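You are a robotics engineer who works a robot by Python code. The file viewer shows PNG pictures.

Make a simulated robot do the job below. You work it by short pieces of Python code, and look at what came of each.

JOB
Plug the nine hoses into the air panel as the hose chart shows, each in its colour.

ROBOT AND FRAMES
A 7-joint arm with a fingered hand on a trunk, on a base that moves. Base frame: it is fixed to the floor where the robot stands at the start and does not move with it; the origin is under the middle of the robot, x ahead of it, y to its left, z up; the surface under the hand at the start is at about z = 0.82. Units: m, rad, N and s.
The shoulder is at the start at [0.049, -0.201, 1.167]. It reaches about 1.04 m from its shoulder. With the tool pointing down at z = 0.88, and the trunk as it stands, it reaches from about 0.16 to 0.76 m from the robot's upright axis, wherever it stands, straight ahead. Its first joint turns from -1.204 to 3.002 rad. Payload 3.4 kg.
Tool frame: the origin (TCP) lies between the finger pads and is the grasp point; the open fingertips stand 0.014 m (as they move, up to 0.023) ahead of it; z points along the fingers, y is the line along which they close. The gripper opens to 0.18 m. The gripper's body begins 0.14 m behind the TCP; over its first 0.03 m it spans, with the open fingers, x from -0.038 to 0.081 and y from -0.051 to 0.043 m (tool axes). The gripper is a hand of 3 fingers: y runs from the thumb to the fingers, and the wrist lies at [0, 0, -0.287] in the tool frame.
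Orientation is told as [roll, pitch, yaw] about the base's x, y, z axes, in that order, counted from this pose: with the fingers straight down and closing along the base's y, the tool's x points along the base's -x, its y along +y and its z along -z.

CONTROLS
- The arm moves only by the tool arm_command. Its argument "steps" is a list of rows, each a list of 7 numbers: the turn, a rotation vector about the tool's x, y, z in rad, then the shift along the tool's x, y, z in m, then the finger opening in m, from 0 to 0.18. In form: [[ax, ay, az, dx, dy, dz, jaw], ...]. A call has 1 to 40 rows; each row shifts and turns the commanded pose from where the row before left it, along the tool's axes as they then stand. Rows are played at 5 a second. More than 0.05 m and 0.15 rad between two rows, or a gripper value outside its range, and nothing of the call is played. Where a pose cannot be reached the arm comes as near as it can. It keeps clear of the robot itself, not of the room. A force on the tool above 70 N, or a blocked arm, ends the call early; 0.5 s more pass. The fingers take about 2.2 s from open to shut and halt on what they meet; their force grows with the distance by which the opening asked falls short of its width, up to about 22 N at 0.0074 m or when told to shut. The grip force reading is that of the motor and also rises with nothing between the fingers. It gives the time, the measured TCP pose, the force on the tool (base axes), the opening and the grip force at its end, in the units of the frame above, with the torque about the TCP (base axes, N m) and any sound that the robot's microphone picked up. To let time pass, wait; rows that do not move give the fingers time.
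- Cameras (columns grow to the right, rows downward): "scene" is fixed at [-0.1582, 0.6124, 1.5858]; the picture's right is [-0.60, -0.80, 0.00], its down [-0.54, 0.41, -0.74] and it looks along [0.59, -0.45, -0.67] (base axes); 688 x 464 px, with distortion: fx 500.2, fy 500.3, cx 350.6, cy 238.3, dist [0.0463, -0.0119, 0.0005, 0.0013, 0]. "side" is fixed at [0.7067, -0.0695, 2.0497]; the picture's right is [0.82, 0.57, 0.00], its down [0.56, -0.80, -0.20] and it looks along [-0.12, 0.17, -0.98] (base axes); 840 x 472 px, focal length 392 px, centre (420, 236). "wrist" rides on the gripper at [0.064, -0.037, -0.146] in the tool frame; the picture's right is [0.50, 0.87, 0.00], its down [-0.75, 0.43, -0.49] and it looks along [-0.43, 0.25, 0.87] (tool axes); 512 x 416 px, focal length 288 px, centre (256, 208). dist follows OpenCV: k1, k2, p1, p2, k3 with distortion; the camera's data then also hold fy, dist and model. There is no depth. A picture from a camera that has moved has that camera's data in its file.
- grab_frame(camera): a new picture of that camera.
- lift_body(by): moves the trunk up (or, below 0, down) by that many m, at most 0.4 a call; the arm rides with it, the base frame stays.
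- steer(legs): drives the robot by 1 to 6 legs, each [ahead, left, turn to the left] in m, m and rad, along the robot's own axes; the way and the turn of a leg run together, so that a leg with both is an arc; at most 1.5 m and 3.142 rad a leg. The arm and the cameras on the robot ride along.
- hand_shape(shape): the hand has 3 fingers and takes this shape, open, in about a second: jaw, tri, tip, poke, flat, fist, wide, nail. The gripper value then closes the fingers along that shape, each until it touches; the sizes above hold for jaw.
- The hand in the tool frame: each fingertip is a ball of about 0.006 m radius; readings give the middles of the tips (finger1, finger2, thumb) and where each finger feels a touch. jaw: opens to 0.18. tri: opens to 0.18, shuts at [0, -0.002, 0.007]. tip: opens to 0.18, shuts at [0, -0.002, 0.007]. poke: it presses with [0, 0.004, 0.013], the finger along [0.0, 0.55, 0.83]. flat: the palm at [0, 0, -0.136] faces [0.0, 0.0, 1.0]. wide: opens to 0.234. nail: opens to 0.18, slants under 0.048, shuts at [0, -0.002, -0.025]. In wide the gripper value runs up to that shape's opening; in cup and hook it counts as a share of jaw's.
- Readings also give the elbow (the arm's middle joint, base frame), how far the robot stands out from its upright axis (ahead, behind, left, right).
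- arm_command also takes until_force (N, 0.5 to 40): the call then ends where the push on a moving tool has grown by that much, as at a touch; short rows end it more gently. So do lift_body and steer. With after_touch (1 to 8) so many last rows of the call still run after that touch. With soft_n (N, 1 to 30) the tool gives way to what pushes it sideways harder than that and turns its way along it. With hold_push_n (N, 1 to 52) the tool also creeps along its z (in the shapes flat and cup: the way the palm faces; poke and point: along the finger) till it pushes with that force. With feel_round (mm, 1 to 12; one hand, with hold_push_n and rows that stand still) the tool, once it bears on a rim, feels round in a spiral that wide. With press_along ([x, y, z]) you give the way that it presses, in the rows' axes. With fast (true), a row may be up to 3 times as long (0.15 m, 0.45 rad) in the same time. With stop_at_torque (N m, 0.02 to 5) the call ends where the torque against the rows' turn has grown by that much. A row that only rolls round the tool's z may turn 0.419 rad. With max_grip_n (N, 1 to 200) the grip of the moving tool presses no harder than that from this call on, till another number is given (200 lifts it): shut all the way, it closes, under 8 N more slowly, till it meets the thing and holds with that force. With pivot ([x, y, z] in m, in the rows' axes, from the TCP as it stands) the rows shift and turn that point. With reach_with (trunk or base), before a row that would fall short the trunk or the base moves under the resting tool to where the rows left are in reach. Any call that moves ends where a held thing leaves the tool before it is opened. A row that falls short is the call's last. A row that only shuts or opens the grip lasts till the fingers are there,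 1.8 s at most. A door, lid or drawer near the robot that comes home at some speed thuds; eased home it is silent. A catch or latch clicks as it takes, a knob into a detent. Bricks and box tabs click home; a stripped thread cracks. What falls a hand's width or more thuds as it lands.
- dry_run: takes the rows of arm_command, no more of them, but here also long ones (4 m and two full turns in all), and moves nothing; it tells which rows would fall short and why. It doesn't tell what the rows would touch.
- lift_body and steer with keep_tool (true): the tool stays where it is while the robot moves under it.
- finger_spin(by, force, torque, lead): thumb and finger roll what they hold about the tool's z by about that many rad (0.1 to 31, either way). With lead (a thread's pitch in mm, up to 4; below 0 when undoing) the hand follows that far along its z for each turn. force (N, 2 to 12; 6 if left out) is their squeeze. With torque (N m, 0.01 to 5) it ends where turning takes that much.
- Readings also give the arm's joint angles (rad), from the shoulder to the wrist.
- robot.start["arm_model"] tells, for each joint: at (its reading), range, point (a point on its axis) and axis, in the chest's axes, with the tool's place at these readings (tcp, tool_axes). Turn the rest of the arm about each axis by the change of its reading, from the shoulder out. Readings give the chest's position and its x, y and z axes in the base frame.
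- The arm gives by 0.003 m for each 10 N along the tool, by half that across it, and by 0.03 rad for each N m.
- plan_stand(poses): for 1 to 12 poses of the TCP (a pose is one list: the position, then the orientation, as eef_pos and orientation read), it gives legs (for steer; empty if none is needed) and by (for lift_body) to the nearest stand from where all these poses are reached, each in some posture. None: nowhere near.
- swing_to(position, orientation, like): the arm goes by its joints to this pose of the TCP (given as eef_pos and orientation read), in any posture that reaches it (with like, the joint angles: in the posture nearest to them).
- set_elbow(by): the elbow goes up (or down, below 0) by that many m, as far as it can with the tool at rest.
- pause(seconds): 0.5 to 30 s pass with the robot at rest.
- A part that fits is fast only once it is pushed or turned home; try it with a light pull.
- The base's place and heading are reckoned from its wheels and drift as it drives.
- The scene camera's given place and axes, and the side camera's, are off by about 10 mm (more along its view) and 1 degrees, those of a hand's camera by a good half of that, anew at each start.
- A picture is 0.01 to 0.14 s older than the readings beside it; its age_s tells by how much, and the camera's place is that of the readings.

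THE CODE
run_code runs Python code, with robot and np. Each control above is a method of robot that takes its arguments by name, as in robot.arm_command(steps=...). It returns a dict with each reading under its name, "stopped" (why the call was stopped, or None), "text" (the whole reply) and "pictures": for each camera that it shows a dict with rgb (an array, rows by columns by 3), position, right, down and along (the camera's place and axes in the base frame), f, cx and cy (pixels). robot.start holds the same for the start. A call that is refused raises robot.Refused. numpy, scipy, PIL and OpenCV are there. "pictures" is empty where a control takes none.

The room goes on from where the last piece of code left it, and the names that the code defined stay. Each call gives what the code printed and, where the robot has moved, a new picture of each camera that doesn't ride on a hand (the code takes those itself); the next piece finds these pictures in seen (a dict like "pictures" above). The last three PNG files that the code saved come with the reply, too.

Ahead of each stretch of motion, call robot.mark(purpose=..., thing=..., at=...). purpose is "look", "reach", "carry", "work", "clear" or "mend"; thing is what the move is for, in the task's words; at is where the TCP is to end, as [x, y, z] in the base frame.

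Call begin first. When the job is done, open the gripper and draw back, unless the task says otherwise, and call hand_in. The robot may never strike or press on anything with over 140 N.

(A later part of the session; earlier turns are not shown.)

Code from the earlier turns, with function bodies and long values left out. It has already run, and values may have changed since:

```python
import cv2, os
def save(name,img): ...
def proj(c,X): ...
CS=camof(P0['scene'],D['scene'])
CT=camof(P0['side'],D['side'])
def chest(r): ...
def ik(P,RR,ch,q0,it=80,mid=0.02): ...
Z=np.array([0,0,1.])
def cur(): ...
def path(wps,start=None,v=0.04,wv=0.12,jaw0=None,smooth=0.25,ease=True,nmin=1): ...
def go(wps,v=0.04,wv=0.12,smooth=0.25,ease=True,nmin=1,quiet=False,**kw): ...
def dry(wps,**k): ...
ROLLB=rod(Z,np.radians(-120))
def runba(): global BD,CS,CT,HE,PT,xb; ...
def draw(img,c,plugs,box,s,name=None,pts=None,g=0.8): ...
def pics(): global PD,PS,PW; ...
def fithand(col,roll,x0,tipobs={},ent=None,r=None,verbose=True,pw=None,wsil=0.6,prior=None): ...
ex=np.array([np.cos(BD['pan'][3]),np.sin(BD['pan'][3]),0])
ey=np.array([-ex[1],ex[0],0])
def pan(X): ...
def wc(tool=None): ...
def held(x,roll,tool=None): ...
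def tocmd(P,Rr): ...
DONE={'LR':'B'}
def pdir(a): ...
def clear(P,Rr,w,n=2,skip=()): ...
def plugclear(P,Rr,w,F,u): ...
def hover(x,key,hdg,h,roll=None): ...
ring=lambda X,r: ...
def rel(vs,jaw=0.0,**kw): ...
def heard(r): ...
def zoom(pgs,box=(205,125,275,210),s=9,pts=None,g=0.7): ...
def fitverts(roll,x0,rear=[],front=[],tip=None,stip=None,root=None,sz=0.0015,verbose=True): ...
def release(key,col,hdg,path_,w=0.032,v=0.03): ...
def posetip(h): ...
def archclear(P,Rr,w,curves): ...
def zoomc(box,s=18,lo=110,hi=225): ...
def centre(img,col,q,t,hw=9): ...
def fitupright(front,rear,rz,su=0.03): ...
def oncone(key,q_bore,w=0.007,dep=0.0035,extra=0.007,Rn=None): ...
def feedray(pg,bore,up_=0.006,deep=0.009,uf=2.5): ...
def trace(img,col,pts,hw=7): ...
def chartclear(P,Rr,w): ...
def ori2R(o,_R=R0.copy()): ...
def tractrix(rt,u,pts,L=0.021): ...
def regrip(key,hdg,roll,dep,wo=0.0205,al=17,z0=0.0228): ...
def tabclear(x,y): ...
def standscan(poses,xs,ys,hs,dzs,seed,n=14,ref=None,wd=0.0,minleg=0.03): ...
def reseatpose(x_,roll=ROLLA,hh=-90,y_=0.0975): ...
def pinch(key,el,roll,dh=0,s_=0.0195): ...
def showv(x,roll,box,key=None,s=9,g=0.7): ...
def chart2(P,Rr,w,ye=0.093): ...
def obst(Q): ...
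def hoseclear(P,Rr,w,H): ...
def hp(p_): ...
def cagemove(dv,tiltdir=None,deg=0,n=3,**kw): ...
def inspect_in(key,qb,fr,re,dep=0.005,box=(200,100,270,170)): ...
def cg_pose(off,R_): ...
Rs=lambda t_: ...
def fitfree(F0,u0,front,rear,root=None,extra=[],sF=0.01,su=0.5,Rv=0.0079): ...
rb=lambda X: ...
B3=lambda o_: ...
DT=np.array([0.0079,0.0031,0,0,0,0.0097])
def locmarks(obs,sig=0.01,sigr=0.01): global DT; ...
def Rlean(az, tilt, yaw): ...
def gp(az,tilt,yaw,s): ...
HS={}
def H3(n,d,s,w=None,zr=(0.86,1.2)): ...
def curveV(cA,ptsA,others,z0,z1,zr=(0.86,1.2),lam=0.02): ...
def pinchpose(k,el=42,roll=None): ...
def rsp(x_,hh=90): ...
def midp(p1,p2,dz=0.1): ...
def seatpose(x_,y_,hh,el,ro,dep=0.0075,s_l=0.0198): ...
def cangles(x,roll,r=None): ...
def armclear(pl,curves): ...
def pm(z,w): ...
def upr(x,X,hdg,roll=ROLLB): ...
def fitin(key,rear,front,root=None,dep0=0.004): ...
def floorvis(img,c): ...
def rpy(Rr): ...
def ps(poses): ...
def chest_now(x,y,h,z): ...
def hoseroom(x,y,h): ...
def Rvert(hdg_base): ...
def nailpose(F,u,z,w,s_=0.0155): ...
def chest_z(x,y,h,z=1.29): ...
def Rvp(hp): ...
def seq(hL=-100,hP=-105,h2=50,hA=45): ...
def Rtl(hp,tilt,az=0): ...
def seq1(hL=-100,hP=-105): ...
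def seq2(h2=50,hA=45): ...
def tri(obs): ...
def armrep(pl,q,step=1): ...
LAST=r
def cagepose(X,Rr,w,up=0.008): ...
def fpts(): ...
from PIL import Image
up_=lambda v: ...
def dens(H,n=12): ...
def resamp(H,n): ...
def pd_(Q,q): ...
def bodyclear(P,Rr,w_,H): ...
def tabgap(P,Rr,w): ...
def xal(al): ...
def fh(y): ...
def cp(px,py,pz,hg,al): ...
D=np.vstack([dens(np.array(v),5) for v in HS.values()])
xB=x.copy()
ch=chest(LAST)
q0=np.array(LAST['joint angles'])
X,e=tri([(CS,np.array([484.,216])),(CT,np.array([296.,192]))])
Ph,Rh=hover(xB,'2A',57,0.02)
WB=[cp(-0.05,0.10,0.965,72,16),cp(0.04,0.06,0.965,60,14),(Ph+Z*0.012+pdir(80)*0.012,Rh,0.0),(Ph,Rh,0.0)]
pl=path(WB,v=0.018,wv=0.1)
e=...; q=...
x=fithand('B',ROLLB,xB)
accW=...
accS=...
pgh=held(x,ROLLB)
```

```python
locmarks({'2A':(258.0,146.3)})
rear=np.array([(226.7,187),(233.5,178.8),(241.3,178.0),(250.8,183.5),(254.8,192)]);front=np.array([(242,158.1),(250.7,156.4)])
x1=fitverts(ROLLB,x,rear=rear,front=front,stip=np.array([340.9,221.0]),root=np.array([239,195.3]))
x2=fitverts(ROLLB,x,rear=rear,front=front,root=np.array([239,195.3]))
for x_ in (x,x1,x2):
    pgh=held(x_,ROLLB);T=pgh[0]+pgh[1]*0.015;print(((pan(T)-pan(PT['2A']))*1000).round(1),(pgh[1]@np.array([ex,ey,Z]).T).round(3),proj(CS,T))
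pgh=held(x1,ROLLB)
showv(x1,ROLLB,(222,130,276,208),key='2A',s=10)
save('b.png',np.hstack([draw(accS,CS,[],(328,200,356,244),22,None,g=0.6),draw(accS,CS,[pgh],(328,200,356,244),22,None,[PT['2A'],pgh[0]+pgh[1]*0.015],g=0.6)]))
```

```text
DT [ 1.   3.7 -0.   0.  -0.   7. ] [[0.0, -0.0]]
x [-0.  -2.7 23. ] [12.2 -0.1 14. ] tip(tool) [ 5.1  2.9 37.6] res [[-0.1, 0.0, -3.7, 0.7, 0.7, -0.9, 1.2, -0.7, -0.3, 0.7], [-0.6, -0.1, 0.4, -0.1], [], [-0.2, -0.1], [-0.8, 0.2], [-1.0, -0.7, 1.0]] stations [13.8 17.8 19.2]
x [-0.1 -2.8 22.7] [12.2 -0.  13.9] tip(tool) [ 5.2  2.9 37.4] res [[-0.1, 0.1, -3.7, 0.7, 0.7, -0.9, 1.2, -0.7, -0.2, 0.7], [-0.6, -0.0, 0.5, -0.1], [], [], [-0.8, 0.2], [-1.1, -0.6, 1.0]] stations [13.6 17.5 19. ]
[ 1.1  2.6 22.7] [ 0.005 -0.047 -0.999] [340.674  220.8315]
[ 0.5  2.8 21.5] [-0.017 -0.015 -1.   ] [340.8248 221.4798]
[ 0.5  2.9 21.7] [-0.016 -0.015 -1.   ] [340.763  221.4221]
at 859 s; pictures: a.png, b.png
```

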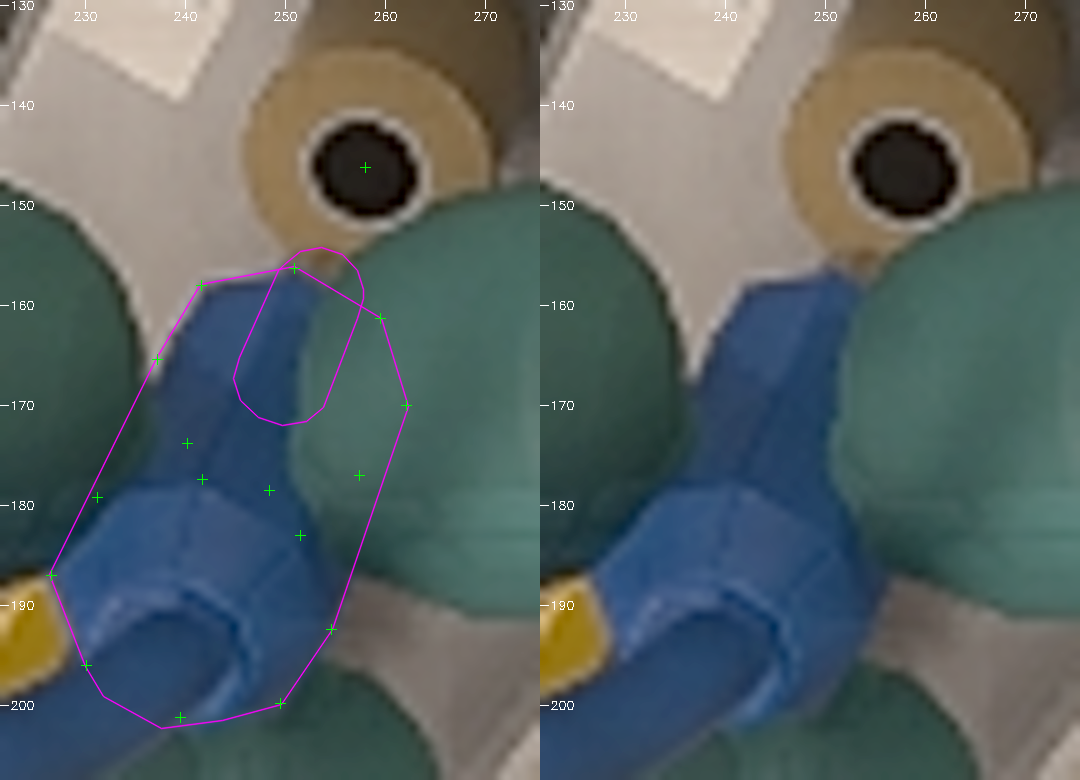

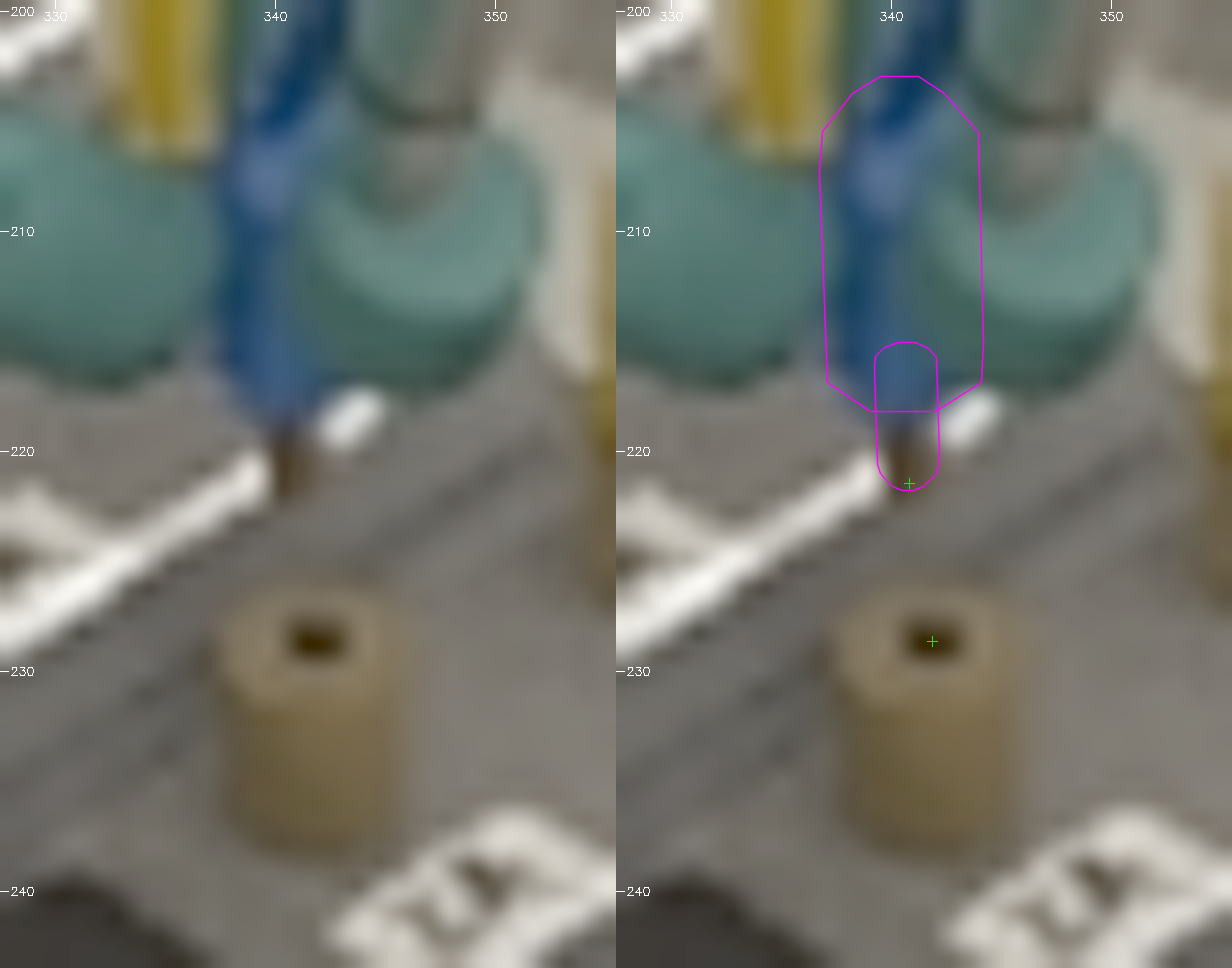

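```python
xB=x1.copy();xB[4]=np.radians(0.4)
P_,R_=tocmd(*hover(xB,'2A',57,0.005))
r=go([(P_+Z*0.006,R_,0.0),(P_,R_,0.0)],v=0.006,wv=0.05)
pics()
accW=np.mean([robot.grab_frame(camera='wrist')['pictures']['wrist']['rgb'].astype(float) for i in range(4)],0).astype('uint8')
accS=np.mean([robot.grab_frame(camera='scene')['pictures']['scene']['rgb'].astype(float) for i in range(6)],0).astype('uint8')
pgh=held(xB,ROLLB);T=pgh[0]+pgh[1]*0.015;print(((pan(T)-pan(PT['2A']))*1000).round(1),(pgh[1]@np.array([ex,ey,Z]).T).round(3),proj(CS,T),proj(wc(),PT['2A']))
showv(xB,ROLLB,(222,130,276,208),key='2A',s=11,g=0.6)
save('b.png',np.hstack([draw(accS,CS,[],(328,200,356,244),22,None,g=0.6),draw(accS,CS,[pgh],(328,200,356,244),22,None,[PT['2A'],pgh[0]+pgh[1]*0.015],g=0.6)]))
```

```text
t 860.8 p [0.4914, 0.1347, 0.9278] o [-0.118, -0.18, -1.474] F [0.2, -0.8, -0.9] T [0.02, -0.02, 0.0] w 0.0146 g 9.3 stop None
  q [1.475, 0.59, -1.59, 1.061, 1.494, -1.667, 0.862] tips [[0.0081, 0.0056, 0.0073], [-0.009, 0.0063, 0.0064], [0.0, -0.0129, 0.0053]]
  > touch: [[0.0056, 0.002, 0.0068], [-0.0076, 0.0027, 0.0056], [-0.0011, -0.0089, 0.0056]]
  > joints allow a turn about the tool's z of: [2.094, -3.84]
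  rows 5 err mm [0.  1.1 0.3] rot [-0.     0.004 -0.002]
[-0.   1.1  5.3] [-0.004  0.    -1.   ] [341.5508 227.0198] [255.0708 154.9239]
at 861 s; pictures: scene, side, a.png, b.png
```

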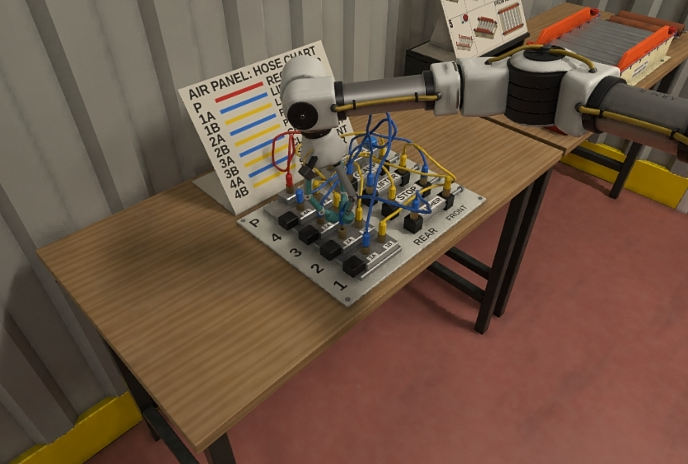

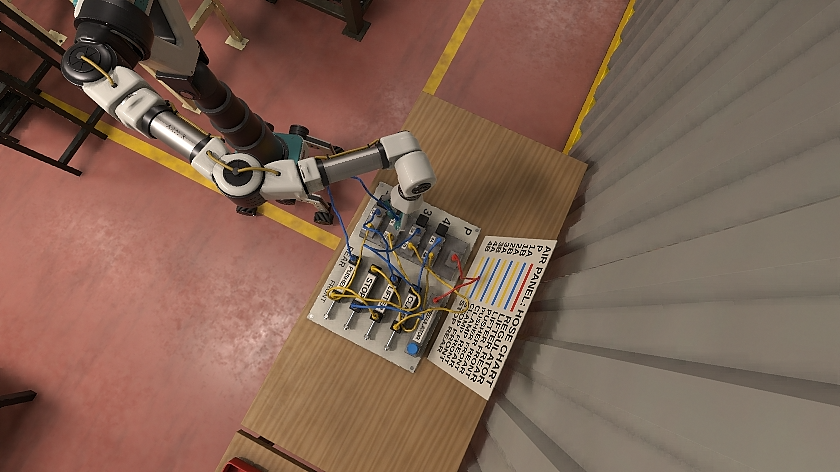

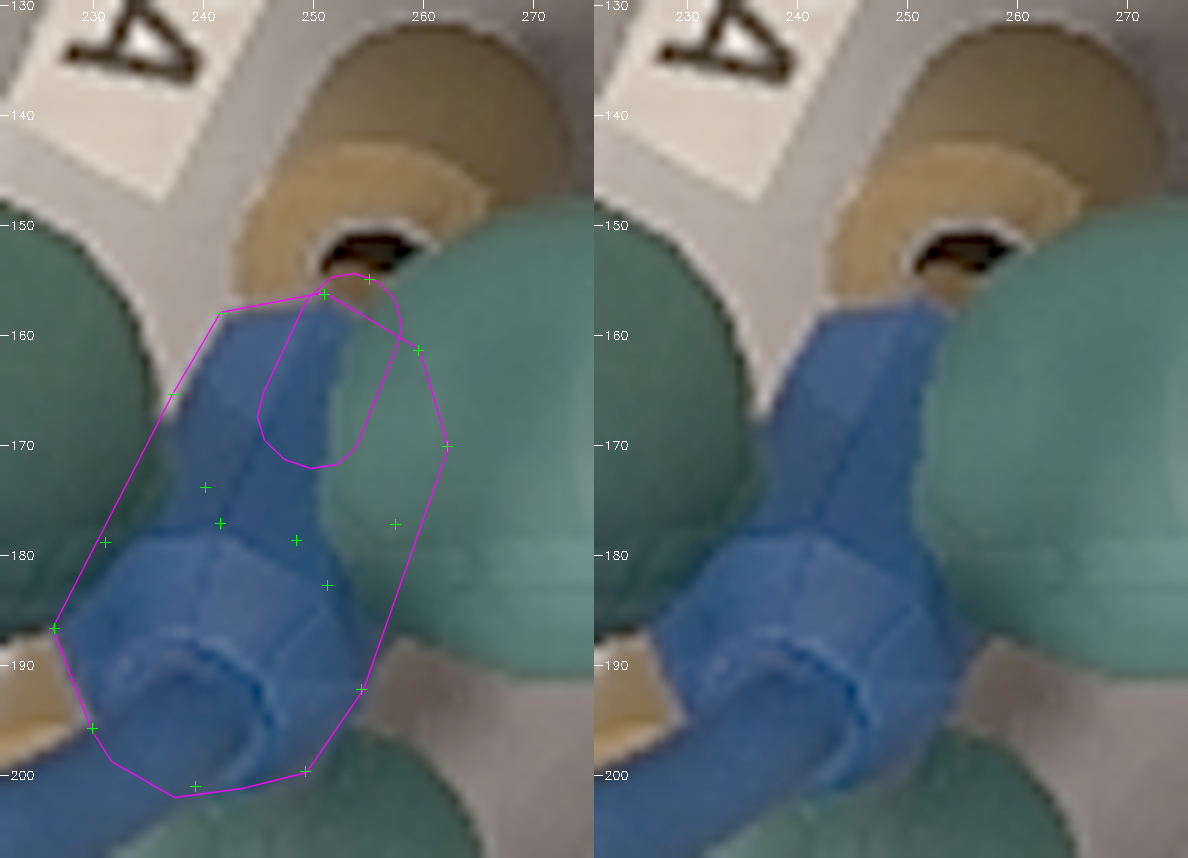

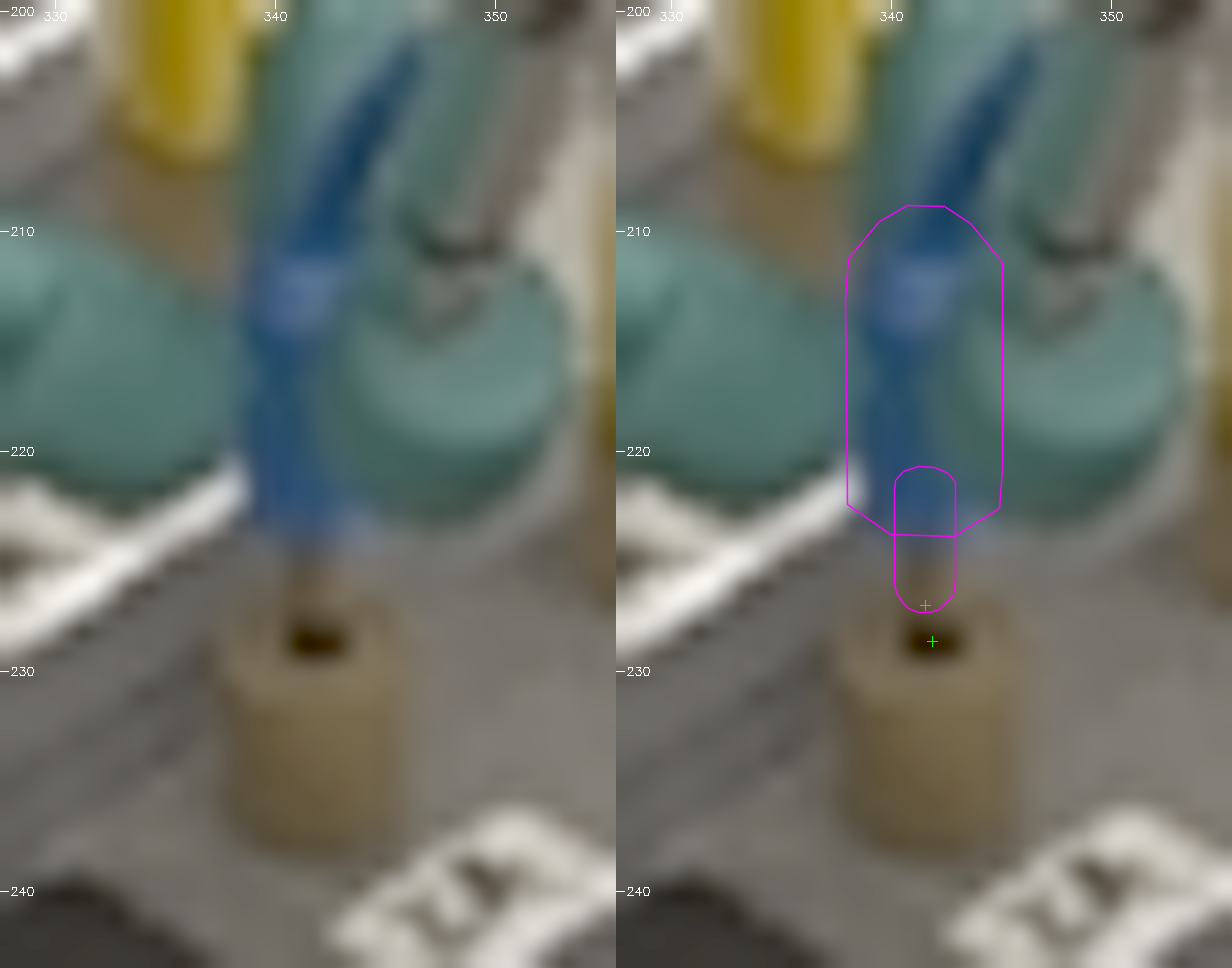

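```python
locmarks({'2A':(255.5,155.5)})
pgh=held(xB,ROLLB);T=pgh[0]+pgh[1]*0.015;e=PT['2A']-T;print((e*1000).round(1));e[2]=0
robot.mark(purpose='work',thing='push the blue plug into socket 2A',at=[float(v_) for v_ in cur()[0]+e-Z*0.0203])
r=rel([e*0.7-Z*0.001,e*0.3-Z*0.002,-Z*0.0025,-Z*0.0025,-Z*0.0025],until_force=6)
pics()
pgh=held(xB,ROLLB);T=pgh[0]+pgh[1]*0.015;print(((pan(T)-pan(PT['2A']))*1000).round(1),heard(r))
showv(xB,ROLLB,(222,130,276,208),key='2A',s=11,g=0.6)
save('b.png',np.hstack([draw(PS['rgb'],CS,[],(328,200,356,244),22,None,g=0.6),draw(PS['rgb'],CS,[pgh],(328,200,356,244),22,None,[PT['2A'],pgh[0]+pgh[1]*0.015],g=0.6)]))
```

```text
DT [ 0.6  3.9 -0.   0.   0.   7. ] [[-0.0, -0.0]]
[ 0.6 -1.2 -5.3]
t 862.4 p [0.4925, 0.132, 0.9173] o [-0.118, -0.18, -1.474] F [0.1, 0.6, 2.5] T [-0.03, 0.04, -0.04] w 0.0148 g 9.2 stop None
  q [1.461, 0.585, -1.59, 1.045, 1.487, -1.653, 0.852] tips [[0.0086, 0.0047, 0.006], [-0.009, 0.0063, 0.0064], [0.0, -0.0129, 0.0053]]
  > touch: [[0.0043, 0.0024, 0.0068], [-0.0082, 0.0028, 0.0067], [0.0, -0.0095, 0.0069]]
  > joints allow a turn about the tool's z of: [2.094, -3.84]
[ 0.2 -1.5 -5.2] []
at 862 s; pictures: scene, side, a.png, b.png
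```

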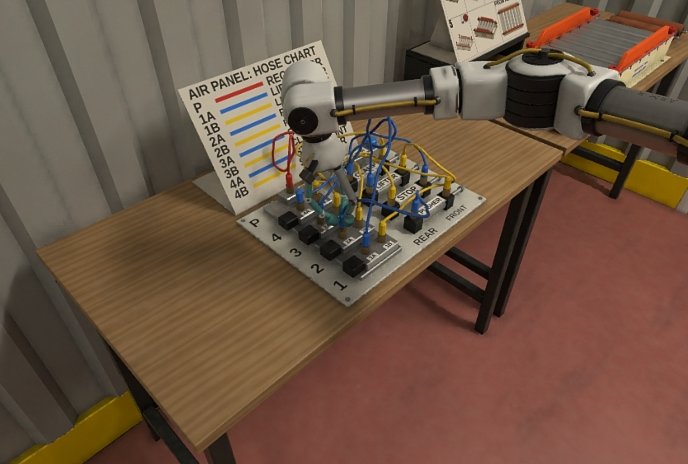

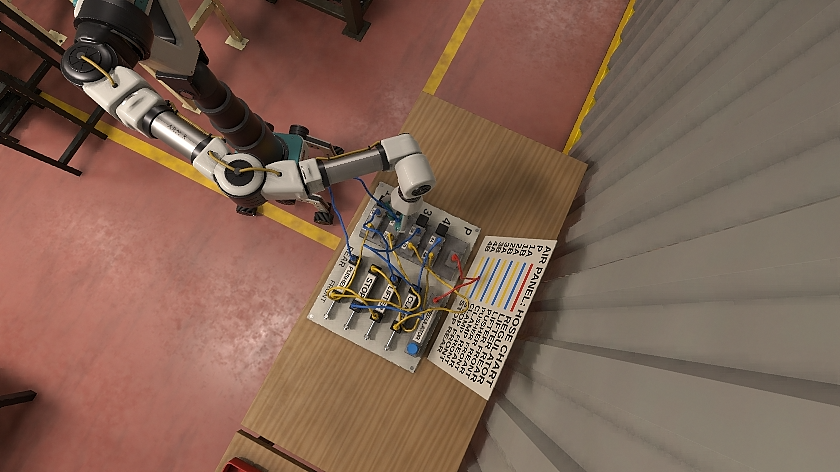

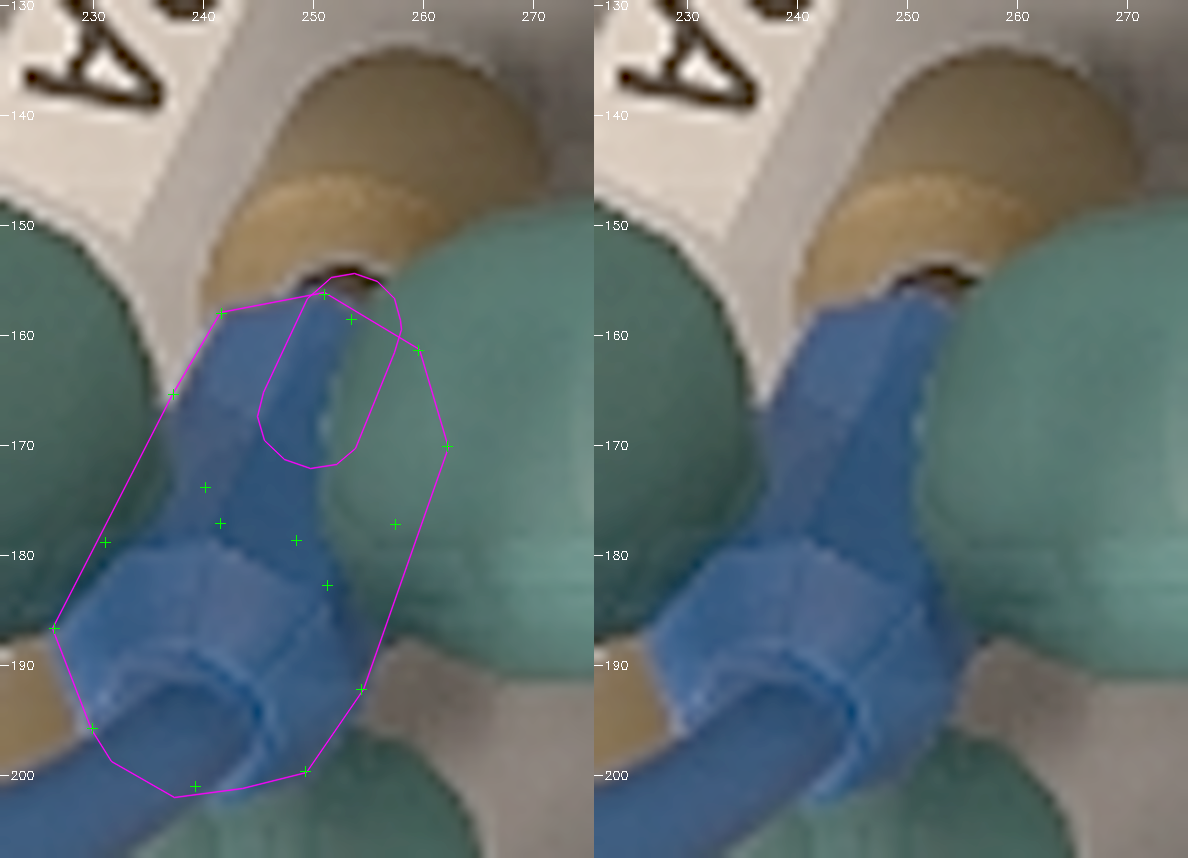

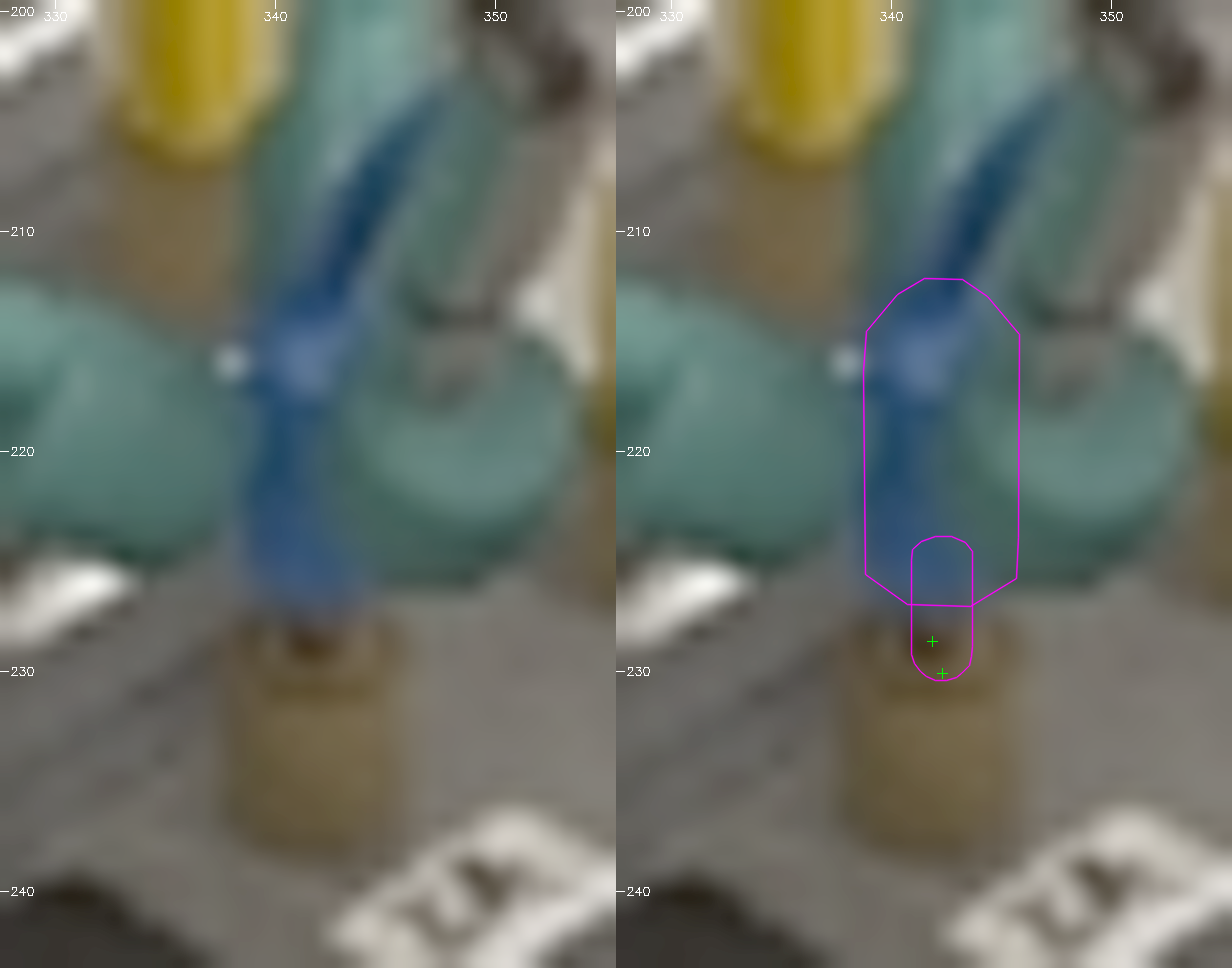

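```python
rear=np.array([(226.3,187.3),(232.5,179.3),(241,178.6),(250.5,184),(254.3,192.5)]);front=np.array([(242,157.7),(250.8,155.9)])
pgi=fitin('2A',rear,front,np.array([238.3,196.3]),dep0=0.005)
F_,u_=pgi[:2];print('tilt',(u_@np.array([ex,ey,Z]).T).round(3));mid=F_-u_*0.017;print('grip point off axis',((mid-PT['2A'])*1000).round(1))
zoom([pgi],box=(222,130,276,208),s=10,pts=[PT['2A']])
```

```text
depth 4.2 u [-0.02   0.037 -0.999] res [[-0.6, -0.8], [0.5, -0.6], [-0.1, 0.3], [-3.4, 1.0], [0.4, -0.9], [1.2, -0.5], [0.1, 1.0], [-0.6, -0.0], [-0.4]]
  s [13.9 17.2 18.2] d [-5.8 10.7 -5.4] lat [  8.2   2.9 -10.9]
[0.0101 0.0111 0.0122]
tilt [-0.014  0.039 -0.999]
grip point off axis [ 0.6 -1.  27.7]
at 862 s; pictures: a.png
```

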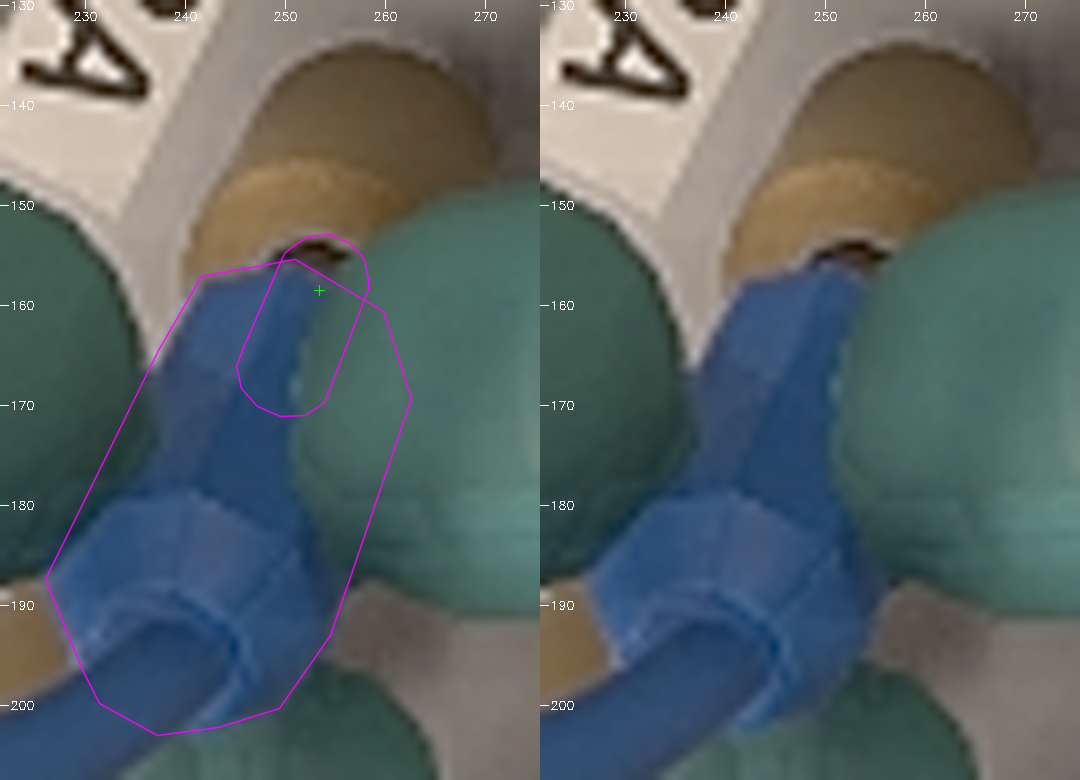

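```python
e=np.array([-0.0004,0.0008,0])
r=rel([e-Z*0.004]+[-Z*0.004]*5,until_force=26,max_grip_n=17)
print(heard(r),r['stopped'])
pics()
save('a.png',draw(PW['rgb'],wc(),[],(215,125,285,215),9,None,[PT['2A']],g=0.6))
save('b.png',draw(PS['rgb'],CS,[],(320,195,395,260),12,None,g=0.6))
```

```text
t 864.3 p [0.4921, 0.1344, 0.9054] o [-0.11, -0.182, -1.471] F [-1.0, 0.3, 20.3] T [-0.03, 0.06, -0.02] w 0.0173 g 16.7 stop None
  q [1.435, 0.564, -1.587, 1.004, 1.471, -1.628, 0.833] tips [[0.0062, 0.0048, 0.0053], [-0.0112, 0.0048, 0.0064], [0.0, -0.0129, 0.0053]]
  > touch: [[0.004, 0.0016, 0.0052], [-0.0078, 0.0029, 0.0055], [0.0, -0.01, 0.0054]]
  > joints allow a turn about the tool's z of: [2.094, -3.84]
  > heard: snap
['heard: snap'] None
at 864 s; pictures: scene, side, a.png, b.png
```

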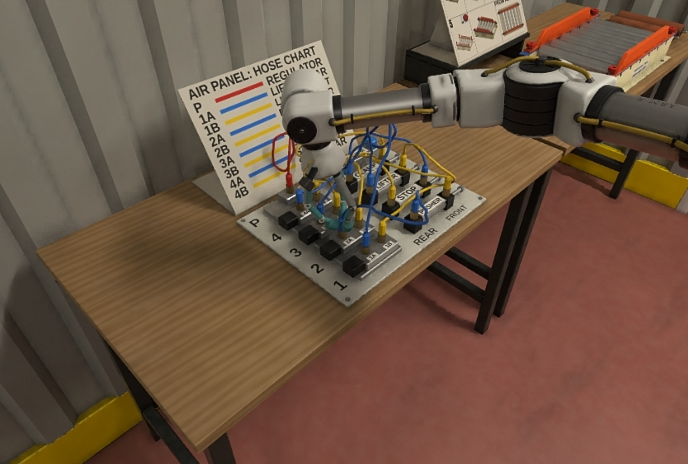

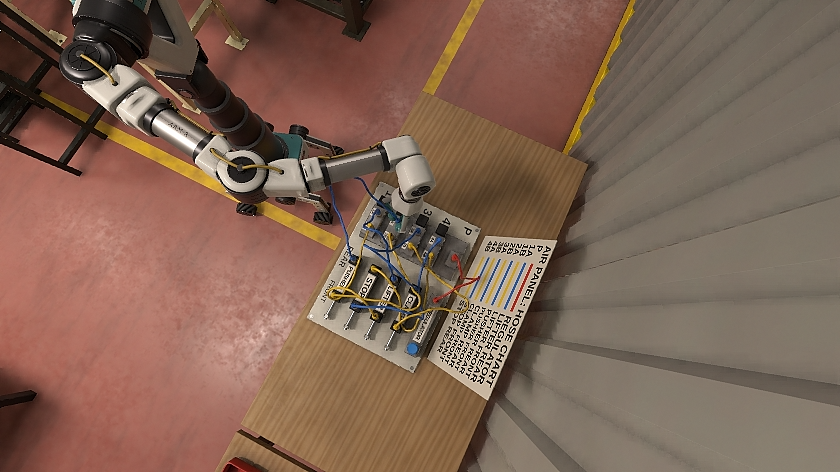

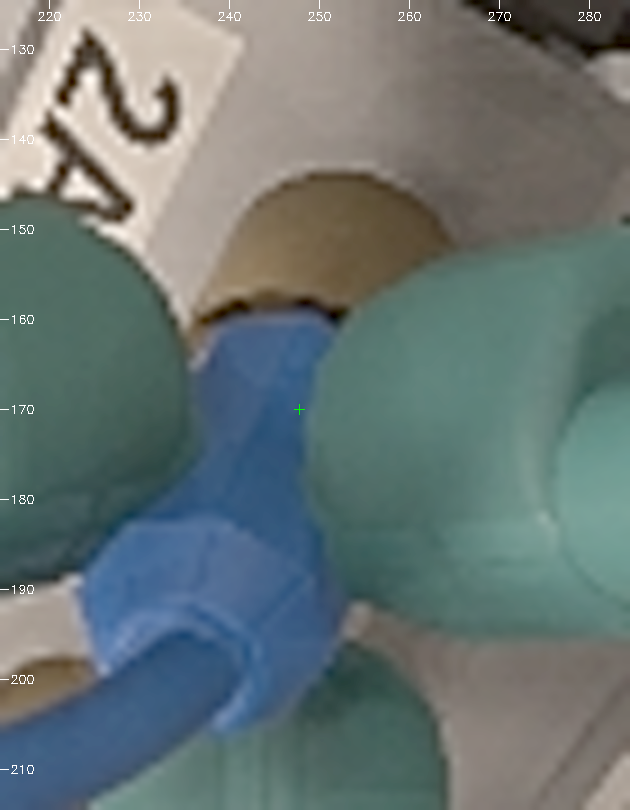

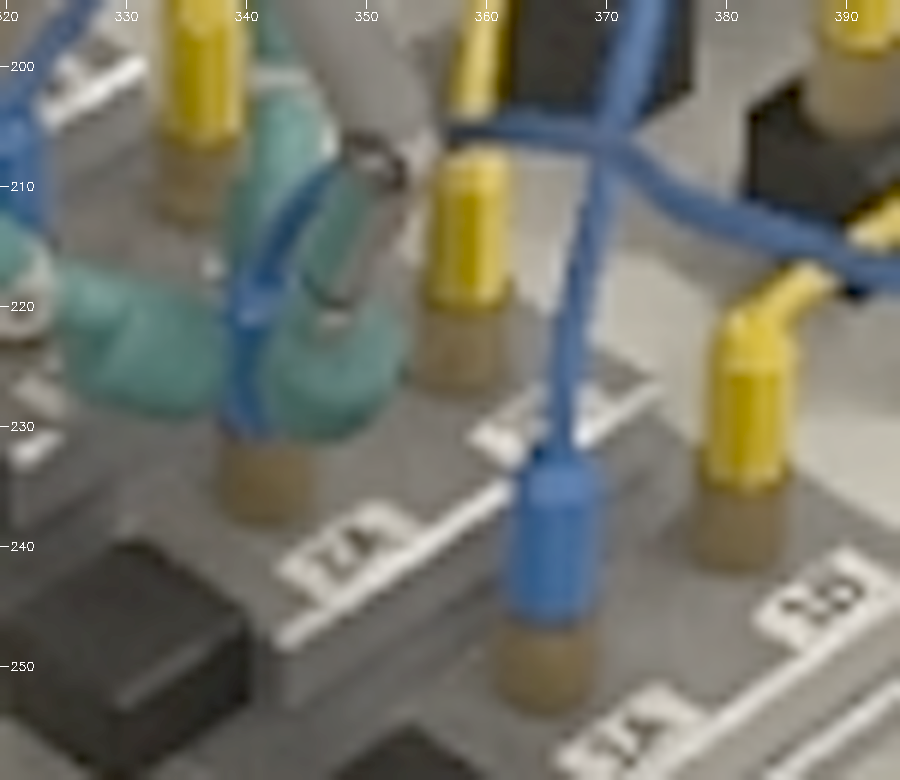

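```python
a0,A0=cur();a1=a0+Z*0.001
P2=[(Z*0.045+pdir(57)*0.03,None),(Z*0.09+pdir(75)*0.10,None),(Z*0.15+pdir(115)*0.21,None)]
W=[(a1+Z*0.018+pdir(57)*0.006,A0,0.032)]+[(a1+p_,A0,0.032) for p_,_ in P2]
pl=path(W,v=0.025,jaw0=0.032)
for p in pl: print(pan(p[0]).round(3),clear(p[0]+DT[:3],p[1],p[2],n=1,skip=('2A',)),archclear(p[0]+DT[:3],p[1],p[2],HS),plugclear(p[0]+DT[:3],p[1],p[2],PT['2A'],-Z))
r=dry(W,v=0.025);assert 'every row' in r['text']
release('2A','B',57,P2,w=0.032,v=0.025)
Image.fromarray(PW['rgb']).resize((1024,832),Image.BICUBIC).save('w.png')
Image.fromarray(PS['rgb'][90:330,240:520]).resize((1120,960),Image.BICUBIC).save('s.png')
Image.fromarray(PD['rgb'][160:410,290:570]).resize((1120,1000),Image.BICUBIC).save('d.png')
```

```text
[0.07  0.001 0.915] [(19.1, '2B', 'f2', 3)] (0.02, '3A', 36) [12.8  6.7  6.7]
[0.075 0.009 0.931] [(31.5, '2B', 'f2', 0)] (0.025, '3A', 32) [23.5 10.2 10.3]
[0.083 0.022 0.948] [(36.8, '3A', 'f2', 0)] (0.036, '3A', 32) [41.2 16.9 17.4]
[0.087 0.039 0.961] [(47.3, '3A', 'f2', 0)] (0.052, '3A', 24) [58.7 29.9 36.1]
[0.09  0.059 0.973] [(63.3, '3A', 'f2', 0)] (0.068, '3A', 24) [78.7 48.8 58.2]
[0.092 0.078 0.985] [(81.9, '3A', 'f2', 0)] (0.086, '3A', 24) [99.9 69.9 80.6]
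[0.092 0.096 0.997] [(101.9, '3A', 'f2', 0)] (0.106, '3A', 24) [120.   89.9 102.2]
[0.077 0.11  1.006] [(121.8, '3A', 'f2', 0)] (0.127, '3A', 24) [132.3 101.7 119. ]
[0.06  0.123 1.014] [(142.5, '3A', 'f2', 0)] (0.142, '1A', 24) [146.4 116.  137.2]
[0.044 0.137 1.023] [(153.1, '1A', 'f2', 0)] (0.151, '1A', 24) [162.5 132.5 156.5]
[0.028 0.15  1.031] [(164.0, '1A', 'f2', 0)] (0.162, '1A', 25) [179.9 150.6 176.7]
[0.011 0.164 1.04 ] [(176.9, '1A', 'f2', 0)] (0.175, '1A', 32) [198.4 169.7 197.4]
[-0.005  0.177  1.049] [(191.6, '1A', 'f2', 0)] (0.189, '1A', 32) [217.7 189.4 218.5]
[-0.015  0.185  1.054] [(201.1, '1A', 'f2', 0)] (0.198, '1A', 32) [229.6 201.5 231.3]
[-0.02   0.189  1.056] [(206.0, '1A', 'f2', 0)] (0.203, '1A', 32) [235.7 207.6 237.8]
15 every row is in reach
fingertips at the last pose, as now bent (base frame): [[0.382, 0.314, 1.038], [0.383, 0.297, 1.04], [0.364, 0.307, 1.04]]
eased [-0.9, 1.5, 3.7] []
[0.6, -0.1, -0.2] None []
at 870 s; pictures: scene, side, w.png, s.png, d.png
```

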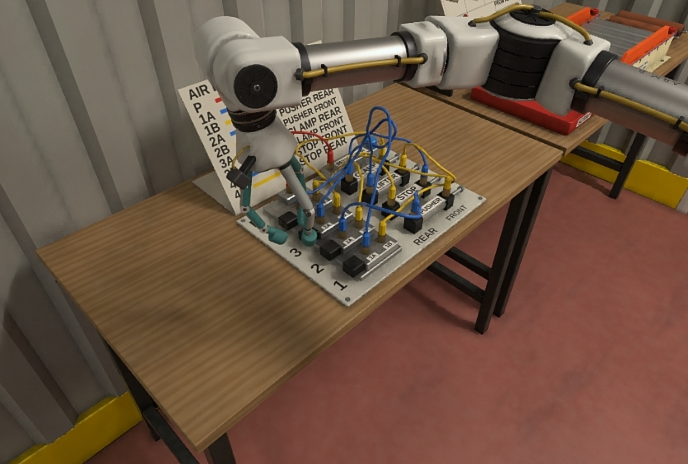

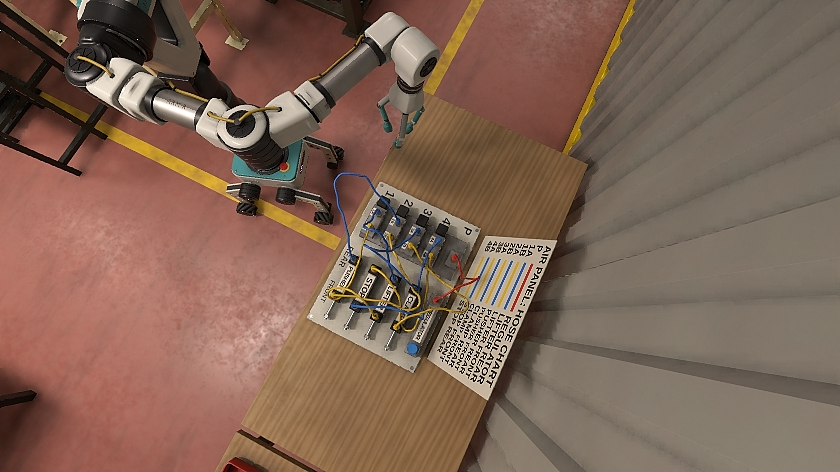

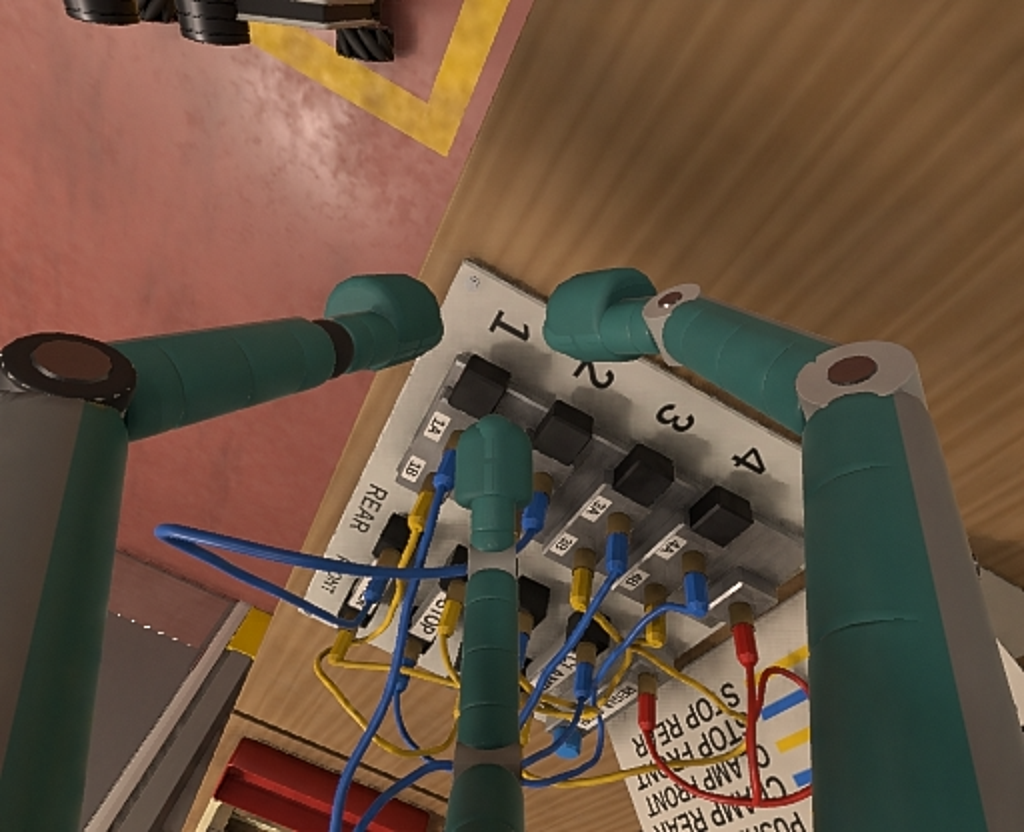

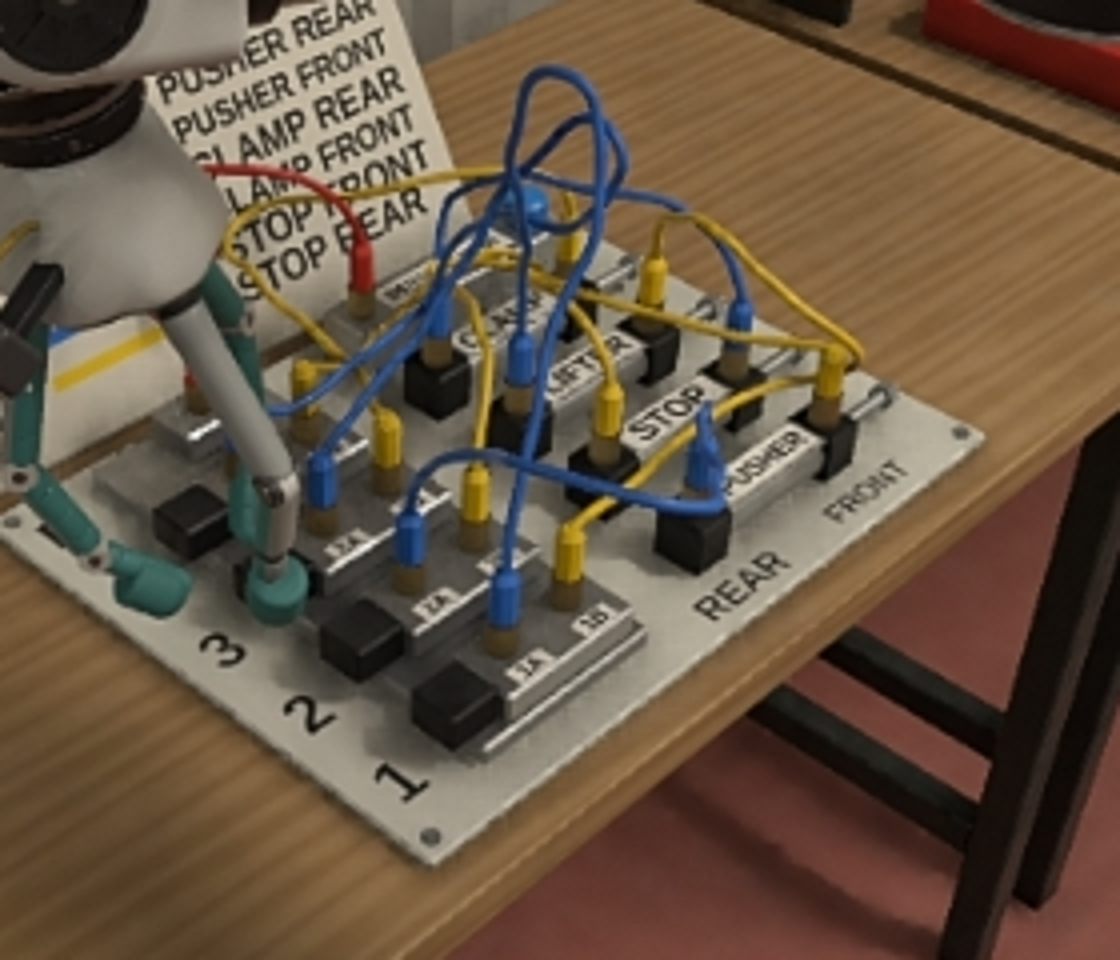

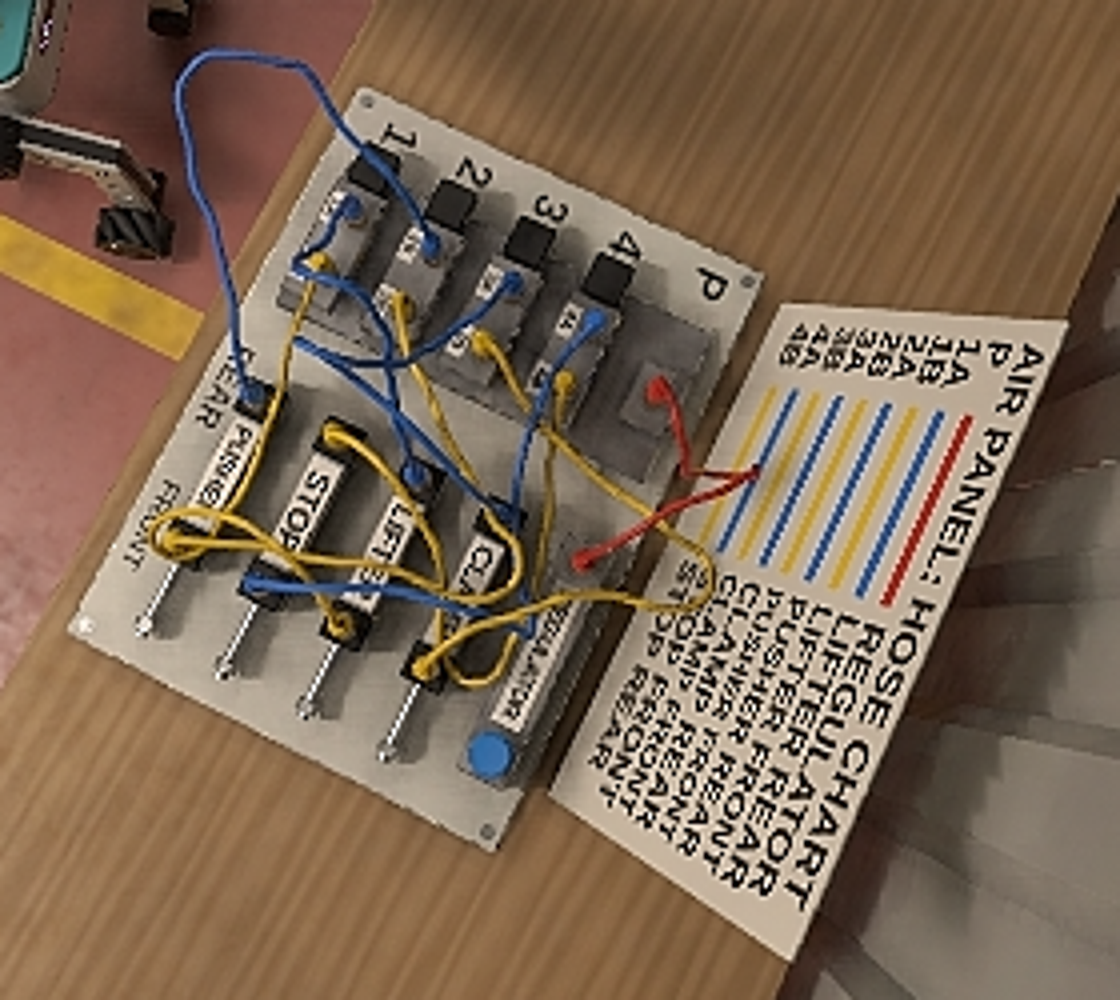

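```python
accS=np.mean([robot.grab_frame(camera='scene')['pictures']['scene']['rgb'].astype(float) for i in range(6)],0).astype('uint8')
accW=np.mean([robot.grab_frame(camera='wrist')['pictures']['wrist']['rgb'].astype(float) for i in range(4)],0).astype('uint8')
keys=['P','REG','1A','LR','1B','LF','2A','PR','2B','PF','3A','CR','3B','CF','4A','SF','4B','SR']
tiles=[]
for k in keys:
    cam,img=(wc(),accW) if k in('P','4A') else (CS,accS)
    q=proj(cam,PT[k]+Z*0.008).round().astype(int)
    t=draw(img,cam,[(PT[k],-Z)],(q[0]-12,q[1]-17,q[0]+12,q[1]+17),9,None,g=0.65);cv2.putText(t,k,(5,295),0,0.9,(255,255,255),2);tiles.append(t)
save('a.png',np.vstack([np.hstack(tiles[i:i+6]) for i in (0,6,12)]))
st=robot.start['pictures']
save('b.png',np.vstack([np.hstack([st['side']['rgb'][:,170:750],PD['rgb'][:,170:750]]),np.hstack([st['scene']['rgb'][:,60:640],PS['rgb'][:,60:640]])]))
print(LAST['contact_force'],sorted(DONE.items()))
```

```text
[0.6, -0.1, -0.2] [('1A', 'B'), ('1B', 'Y'), ('2A', 'B'), ('2B', 'Y'), ('3A', 'B'), ('3B', 'Y'), ('4A', 'B'), ('4B', 'Y'), ('CF', 'Y'), ('CR', 'B'), ('LF', 'Y'), ('LR', 'B'), ('P', 'R'), ('PF', 'Y'), ('PR', 'B'), ('REG', 'R'), ('SF', 'B'), ('SR', 'Y')]
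at 870 s; pictures: a.png, b.png
```

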